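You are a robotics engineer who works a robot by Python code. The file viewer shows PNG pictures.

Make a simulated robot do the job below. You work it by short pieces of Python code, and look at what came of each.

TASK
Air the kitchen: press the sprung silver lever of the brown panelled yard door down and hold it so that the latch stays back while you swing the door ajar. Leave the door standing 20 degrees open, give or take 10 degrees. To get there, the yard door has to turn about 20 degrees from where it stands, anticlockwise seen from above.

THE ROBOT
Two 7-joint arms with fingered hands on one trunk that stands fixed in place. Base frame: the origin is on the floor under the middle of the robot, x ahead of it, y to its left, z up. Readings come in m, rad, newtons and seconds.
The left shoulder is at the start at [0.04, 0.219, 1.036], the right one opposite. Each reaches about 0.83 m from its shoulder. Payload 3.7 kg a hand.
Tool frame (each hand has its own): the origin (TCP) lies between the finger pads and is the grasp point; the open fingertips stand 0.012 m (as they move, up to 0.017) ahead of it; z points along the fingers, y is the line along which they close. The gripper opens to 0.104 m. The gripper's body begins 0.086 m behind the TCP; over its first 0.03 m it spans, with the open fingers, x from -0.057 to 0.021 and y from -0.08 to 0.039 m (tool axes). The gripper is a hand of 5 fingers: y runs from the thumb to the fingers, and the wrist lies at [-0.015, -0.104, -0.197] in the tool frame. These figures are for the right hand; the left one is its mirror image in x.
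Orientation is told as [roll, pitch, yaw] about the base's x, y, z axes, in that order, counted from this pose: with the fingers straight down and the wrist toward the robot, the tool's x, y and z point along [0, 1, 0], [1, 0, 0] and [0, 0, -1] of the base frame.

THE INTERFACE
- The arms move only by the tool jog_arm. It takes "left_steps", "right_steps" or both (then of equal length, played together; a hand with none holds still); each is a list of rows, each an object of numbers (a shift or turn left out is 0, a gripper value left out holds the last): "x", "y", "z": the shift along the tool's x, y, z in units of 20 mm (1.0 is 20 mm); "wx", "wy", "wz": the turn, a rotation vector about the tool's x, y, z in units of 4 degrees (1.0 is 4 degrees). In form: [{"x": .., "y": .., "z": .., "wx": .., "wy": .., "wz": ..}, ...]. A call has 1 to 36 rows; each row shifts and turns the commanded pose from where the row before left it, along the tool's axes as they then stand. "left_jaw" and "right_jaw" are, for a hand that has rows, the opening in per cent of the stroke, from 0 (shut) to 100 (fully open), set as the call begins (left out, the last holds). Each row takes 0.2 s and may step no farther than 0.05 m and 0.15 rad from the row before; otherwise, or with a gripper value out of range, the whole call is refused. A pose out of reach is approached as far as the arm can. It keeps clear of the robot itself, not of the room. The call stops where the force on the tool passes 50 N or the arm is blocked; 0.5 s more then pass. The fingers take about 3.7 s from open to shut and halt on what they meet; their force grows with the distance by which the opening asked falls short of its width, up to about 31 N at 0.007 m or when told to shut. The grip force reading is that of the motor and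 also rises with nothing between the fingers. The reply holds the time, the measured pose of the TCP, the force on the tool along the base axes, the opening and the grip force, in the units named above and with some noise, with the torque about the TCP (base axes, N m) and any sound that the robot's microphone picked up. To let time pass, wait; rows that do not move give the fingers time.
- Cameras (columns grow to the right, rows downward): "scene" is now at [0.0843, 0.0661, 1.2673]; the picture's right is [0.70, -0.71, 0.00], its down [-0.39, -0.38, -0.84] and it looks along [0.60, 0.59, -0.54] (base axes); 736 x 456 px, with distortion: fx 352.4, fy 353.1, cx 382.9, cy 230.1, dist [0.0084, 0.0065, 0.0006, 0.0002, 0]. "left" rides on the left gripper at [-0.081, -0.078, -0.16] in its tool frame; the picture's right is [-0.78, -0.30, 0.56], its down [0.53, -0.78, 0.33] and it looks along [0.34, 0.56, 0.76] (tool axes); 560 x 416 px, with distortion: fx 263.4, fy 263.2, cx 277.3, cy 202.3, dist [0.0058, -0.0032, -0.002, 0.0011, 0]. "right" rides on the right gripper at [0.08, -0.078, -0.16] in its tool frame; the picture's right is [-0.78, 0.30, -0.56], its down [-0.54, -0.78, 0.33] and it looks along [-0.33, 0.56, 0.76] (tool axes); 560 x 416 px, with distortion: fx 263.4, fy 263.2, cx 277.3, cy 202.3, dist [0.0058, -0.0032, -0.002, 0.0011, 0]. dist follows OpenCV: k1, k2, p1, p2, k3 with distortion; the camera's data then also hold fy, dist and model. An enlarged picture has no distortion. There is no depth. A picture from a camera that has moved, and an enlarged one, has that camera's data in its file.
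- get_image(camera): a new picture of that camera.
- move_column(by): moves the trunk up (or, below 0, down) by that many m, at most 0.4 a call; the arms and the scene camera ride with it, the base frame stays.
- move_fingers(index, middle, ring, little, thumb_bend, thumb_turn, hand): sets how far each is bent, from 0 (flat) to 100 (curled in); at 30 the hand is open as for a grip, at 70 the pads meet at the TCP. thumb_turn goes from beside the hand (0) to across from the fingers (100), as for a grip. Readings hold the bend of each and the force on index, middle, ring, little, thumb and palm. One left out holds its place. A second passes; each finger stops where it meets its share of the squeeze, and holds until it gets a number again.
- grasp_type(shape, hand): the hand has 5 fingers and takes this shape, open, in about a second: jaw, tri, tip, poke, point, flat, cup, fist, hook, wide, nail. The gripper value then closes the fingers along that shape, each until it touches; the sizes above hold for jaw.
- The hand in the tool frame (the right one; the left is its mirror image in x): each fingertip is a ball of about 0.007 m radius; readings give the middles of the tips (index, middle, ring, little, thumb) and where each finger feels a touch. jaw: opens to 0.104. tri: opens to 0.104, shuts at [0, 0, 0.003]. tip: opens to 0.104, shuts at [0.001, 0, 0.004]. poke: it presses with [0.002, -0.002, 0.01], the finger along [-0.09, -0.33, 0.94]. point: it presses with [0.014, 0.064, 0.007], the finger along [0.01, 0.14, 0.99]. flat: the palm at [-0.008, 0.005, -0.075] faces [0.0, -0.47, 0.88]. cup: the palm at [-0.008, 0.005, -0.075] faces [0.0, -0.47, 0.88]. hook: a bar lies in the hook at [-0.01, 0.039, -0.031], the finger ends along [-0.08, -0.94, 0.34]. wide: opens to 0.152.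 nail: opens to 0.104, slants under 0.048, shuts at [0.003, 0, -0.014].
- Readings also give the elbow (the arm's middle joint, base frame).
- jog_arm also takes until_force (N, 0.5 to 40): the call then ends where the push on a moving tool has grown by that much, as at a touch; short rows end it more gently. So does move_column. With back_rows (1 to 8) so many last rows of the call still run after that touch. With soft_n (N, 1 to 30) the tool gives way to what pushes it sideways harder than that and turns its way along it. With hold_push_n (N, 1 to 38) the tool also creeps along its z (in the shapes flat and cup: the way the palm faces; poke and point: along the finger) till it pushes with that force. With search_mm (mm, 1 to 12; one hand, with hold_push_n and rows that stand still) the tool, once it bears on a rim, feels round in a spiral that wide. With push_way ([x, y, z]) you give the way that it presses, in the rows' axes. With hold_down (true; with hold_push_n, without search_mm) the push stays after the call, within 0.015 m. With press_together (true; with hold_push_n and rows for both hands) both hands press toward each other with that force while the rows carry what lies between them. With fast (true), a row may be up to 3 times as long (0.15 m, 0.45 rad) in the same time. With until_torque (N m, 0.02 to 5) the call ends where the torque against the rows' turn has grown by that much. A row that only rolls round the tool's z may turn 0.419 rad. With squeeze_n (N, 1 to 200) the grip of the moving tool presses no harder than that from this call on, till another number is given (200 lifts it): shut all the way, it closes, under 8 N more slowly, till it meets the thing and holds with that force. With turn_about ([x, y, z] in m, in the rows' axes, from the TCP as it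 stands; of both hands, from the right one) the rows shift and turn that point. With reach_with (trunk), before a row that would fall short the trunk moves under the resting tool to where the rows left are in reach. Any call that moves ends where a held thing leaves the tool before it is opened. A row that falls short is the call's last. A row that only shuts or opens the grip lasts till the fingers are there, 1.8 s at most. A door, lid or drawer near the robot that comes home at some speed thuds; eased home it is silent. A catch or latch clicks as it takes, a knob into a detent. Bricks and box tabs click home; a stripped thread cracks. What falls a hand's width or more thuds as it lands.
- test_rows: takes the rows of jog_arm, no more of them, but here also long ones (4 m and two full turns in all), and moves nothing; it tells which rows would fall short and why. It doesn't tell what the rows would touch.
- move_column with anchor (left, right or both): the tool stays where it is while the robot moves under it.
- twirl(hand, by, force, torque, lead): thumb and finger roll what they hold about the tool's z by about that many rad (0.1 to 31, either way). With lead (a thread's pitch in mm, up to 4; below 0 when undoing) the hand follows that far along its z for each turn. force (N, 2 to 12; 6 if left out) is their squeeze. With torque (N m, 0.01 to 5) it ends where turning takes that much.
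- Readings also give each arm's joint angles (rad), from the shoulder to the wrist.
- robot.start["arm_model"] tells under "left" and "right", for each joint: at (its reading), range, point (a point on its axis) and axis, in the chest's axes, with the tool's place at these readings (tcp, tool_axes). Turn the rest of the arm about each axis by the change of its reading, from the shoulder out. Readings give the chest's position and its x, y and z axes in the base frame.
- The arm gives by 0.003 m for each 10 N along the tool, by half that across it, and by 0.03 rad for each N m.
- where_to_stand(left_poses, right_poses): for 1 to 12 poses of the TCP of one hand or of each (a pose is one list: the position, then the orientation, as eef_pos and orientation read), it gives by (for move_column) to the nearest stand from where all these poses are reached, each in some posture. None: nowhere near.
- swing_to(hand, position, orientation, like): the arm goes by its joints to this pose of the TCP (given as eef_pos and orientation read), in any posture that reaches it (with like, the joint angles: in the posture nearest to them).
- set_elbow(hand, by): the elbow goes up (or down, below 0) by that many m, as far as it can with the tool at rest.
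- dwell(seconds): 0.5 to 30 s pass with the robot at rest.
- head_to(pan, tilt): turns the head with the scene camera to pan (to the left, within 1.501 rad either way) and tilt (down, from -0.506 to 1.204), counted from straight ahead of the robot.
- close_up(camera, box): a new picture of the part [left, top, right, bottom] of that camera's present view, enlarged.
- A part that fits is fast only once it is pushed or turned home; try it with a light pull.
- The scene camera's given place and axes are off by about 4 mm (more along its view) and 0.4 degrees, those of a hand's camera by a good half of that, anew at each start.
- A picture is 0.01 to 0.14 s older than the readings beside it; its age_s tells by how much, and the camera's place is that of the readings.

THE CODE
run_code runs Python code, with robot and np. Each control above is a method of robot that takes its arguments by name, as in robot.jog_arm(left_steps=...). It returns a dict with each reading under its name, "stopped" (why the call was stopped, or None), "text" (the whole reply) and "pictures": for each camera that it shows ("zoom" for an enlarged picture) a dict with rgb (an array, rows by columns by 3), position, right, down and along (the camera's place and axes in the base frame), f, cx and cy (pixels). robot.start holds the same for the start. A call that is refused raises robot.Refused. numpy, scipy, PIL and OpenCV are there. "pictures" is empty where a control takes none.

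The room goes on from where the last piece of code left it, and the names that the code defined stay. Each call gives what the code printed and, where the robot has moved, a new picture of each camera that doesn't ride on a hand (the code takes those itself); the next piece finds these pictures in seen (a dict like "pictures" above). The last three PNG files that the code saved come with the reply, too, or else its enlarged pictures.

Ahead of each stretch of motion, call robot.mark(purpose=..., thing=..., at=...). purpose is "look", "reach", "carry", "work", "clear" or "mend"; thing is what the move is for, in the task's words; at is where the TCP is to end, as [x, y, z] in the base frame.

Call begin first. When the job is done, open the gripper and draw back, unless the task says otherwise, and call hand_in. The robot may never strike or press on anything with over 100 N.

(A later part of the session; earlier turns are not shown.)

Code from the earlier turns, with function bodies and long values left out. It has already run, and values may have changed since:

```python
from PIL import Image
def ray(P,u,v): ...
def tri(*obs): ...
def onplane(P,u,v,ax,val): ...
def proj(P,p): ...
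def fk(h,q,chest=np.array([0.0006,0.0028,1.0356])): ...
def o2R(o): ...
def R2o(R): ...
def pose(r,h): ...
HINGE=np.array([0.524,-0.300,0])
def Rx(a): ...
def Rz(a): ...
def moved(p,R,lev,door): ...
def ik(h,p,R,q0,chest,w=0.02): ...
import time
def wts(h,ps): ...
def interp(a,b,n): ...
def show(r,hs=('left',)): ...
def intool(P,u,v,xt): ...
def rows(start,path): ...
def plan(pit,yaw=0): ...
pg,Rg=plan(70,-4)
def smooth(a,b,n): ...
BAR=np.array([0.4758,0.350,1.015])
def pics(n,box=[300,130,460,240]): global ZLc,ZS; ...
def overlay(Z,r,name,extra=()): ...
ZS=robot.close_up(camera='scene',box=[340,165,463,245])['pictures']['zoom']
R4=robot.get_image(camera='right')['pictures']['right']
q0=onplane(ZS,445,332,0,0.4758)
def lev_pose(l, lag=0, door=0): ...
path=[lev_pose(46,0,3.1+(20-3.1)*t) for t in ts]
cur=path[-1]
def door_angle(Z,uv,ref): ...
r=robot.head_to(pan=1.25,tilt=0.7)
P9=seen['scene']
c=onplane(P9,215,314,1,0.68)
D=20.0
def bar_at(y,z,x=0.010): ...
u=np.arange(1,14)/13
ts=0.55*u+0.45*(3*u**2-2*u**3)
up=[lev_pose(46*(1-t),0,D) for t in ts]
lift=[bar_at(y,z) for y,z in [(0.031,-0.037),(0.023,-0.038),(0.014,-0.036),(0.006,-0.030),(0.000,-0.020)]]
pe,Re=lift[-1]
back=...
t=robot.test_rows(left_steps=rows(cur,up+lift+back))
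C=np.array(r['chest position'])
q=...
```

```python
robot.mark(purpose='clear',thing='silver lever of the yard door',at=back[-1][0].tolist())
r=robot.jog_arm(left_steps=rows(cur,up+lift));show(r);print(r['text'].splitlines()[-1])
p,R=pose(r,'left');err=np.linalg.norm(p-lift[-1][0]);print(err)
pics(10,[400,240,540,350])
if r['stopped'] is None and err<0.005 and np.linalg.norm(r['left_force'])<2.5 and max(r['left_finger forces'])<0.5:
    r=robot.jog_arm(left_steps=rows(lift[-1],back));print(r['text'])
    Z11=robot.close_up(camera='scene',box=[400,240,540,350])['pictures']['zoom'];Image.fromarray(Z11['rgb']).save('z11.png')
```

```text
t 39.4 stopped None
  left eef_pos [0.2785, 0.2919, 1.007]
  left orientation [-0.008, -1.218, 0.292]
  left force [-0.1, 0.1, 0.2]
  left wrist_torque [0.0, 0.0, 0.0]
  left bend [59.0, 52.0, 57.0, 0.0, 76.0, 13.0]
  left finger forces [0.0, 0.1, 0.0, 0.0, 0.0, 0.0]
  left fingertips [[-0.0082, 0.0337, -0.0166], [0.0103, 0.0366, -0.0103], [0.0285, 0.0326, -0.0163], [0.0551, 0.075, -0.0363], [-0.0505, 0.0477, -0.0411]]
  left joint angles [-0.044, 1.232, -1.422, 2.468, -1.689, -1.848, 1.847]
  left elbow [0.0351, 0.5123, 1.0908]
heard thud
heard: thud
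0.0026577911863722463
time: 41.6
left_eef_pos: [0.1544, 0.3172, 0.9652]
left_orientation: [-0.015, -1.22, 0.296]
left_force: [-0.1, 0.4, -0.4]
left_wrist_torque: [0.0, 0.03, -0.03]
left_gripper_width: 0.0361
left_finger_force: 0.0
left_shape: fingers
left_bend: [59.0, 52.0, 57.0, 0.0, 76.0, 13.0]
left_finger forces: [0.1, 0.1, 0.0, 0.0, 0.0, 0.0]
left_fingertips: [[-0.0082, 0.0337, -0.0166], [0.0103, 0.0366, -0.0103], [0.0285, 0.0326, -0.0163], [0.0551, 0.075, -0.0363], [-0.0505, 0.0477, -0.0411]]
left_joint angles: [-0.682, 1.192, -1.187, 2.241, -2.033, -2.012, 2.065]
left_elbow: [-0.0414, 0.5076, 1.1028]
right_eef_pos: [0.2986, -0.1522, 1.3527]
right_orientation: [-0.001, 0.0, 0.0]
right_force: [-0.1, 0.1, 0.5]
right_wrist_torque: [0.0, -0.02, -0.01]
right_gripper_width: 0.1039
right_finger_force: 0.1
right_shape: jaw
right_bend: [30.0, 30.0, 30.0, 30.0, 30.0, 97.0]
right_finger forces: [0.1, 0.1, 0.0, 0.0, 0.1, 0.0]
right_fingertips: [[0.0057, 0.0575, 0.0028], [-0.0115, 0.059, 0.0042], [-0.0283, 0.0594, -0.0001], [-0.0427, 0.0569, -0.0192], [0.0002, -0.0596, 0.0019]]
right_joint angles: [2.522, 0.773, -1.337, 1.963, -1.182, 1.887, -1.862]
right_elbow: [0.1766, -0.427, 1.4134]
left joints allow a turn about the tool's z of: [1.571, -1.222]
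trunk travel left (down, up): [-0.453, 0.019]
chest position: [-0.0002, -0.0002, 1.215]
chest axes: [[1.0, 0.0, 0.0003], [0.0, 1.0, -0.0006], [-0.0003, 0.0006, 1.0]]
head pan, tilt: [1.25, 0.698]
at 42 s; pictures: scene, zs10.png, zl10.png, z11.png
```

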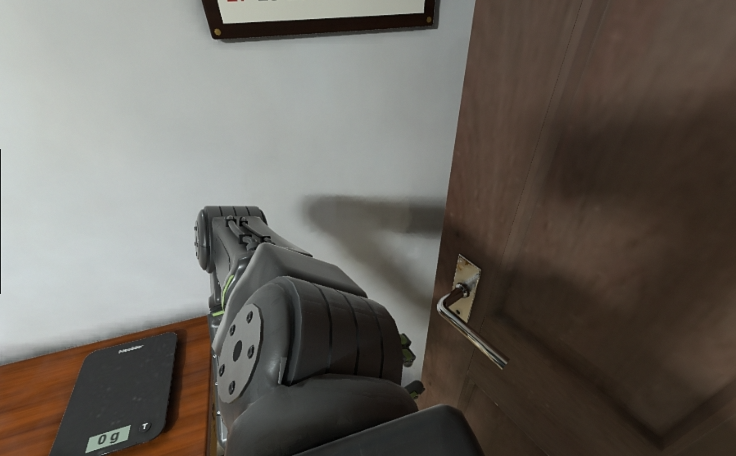

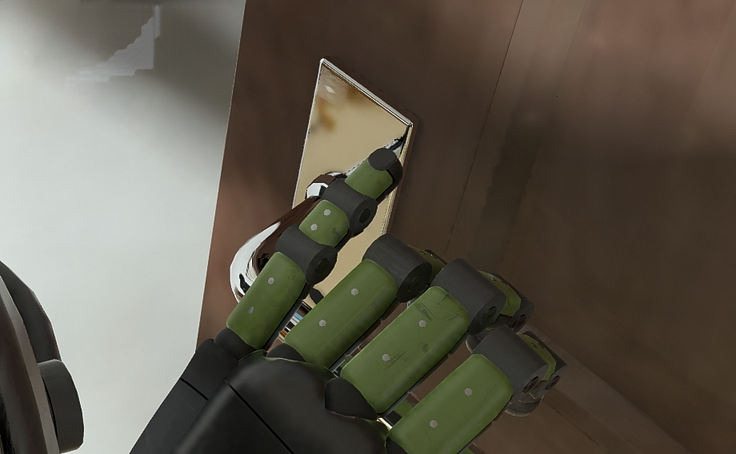

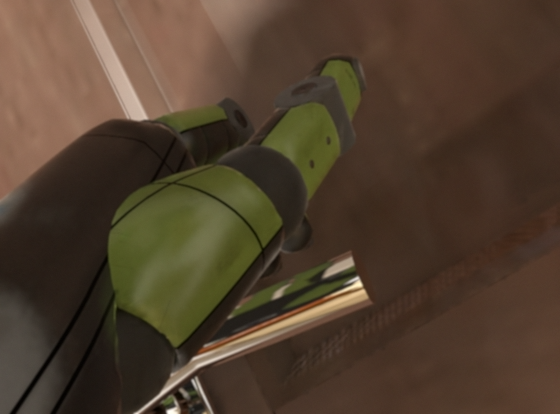

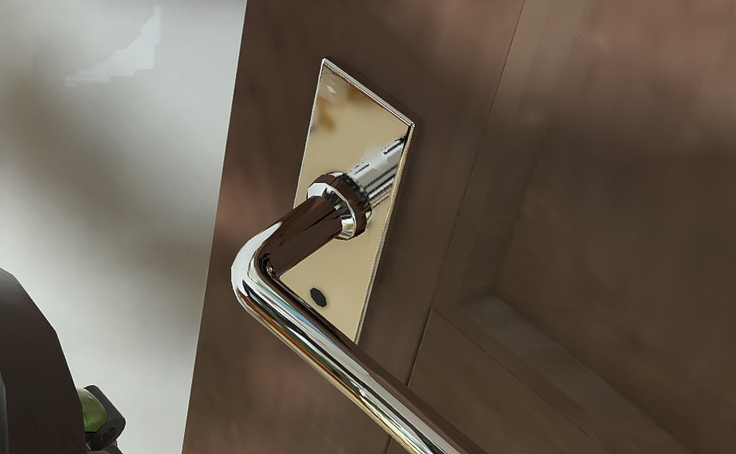

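```python
print(door_angle(Z11,(323,58),[0.5282,0.4489,1.0743]),door_angle(Z11,(413,124),[0.5274,0.4078,1.0747]))
robot.mark(purpose='clear',thing='silver lever of the yard door',at=r['left_eef_pos'])
r=robot.grasp_type(shape='jaw',hand='left');show(r)
time.sleep(2)
Z12=robot.close_up(camera='scene',box=[400,240,540,350])['pictures']['zoom'];Image.fromarray(Z12['rgb']).save('z12.png')
R5=robot.get_image(camera='right')['pictures']['right'];Image.fromarray(np.hstack([R4['rgb'],R5['rgb']])).save('r5.png')
L5=robot.get_image(camera='left')['pictures']['left'];Image.fromarray(L5['rgb']).save('l5.png')
print(proj(seen['scene'],moved(q0,np.eye(3),0,20)[0]))
```

```text
(20.0, array([0.2724, 0.4035, 1.0743]), -0.0018) (19.99, array([0.2859, 0.3646, 1.0747]), -0.0018)
t 42.5 stopped None
  left eef_pos [0.1545, 0.3172, 0.9653]
  left orientation [-0.014, -1.22, 0.294]
  left force [-0.5, 0.6, 0.2]
  left wrist_torque [0.02, -0.02, 0.01]
  left bend [31.0, 33.0, 32.0, 26.0, 16.0, 91.0]
  left finger forces [0.0, 0.0, 0.1, 0.1, 0.0, 0.1]
  left fingertips [[-0.0057, 0.057, 0.0023], [0.0105, 0.056, 0.0027], [0.0281, 0.0567, -0.0006], [0.0439, 0.0591, -0.0215], [-0.0062, -0.0538, 0.0027]]
  left joint angles [-0.681, 1.192, -1.187, 2.241, -2.033, -2.012, 2.065]
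  left elbow [-0.0414, 0.5076, 1.1028]
[504.6491 363.2077]
at 45 s; pictures: scene, z12.png, r5.png, l5.png
```

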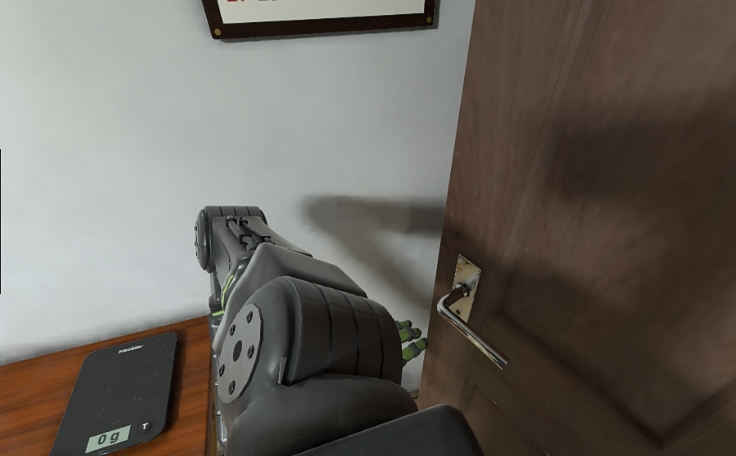

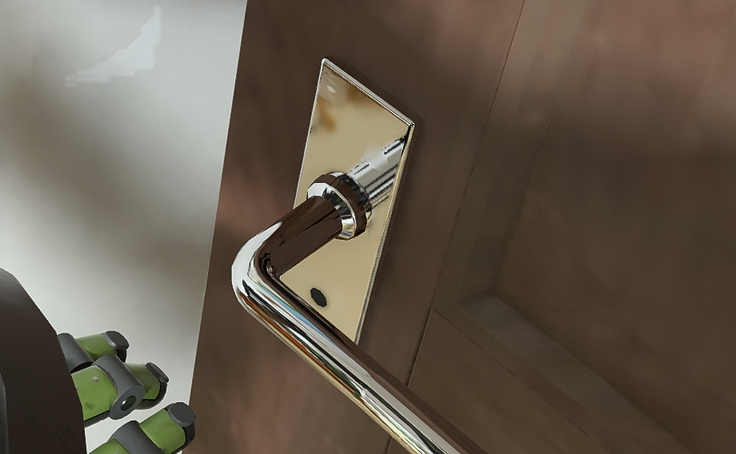

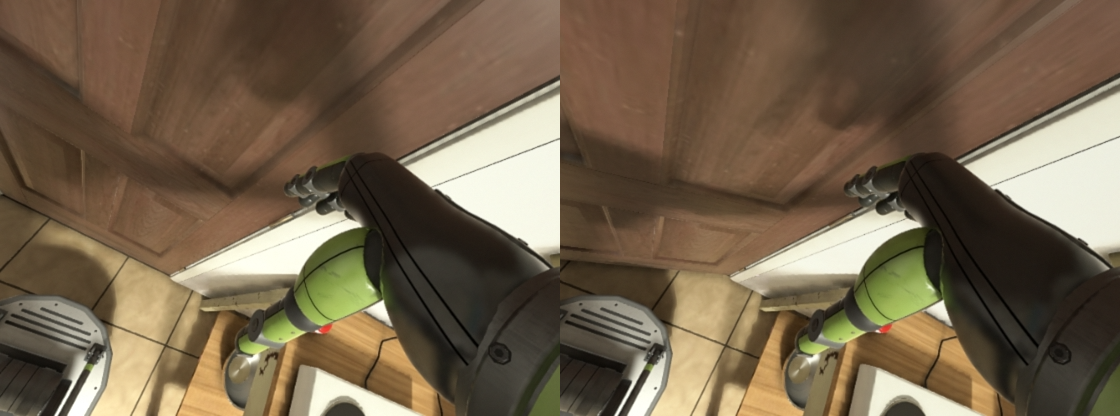

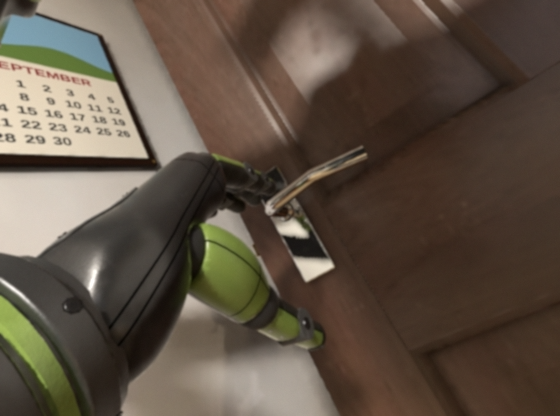

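Request:
hand_in()

```text
Handed in.
```

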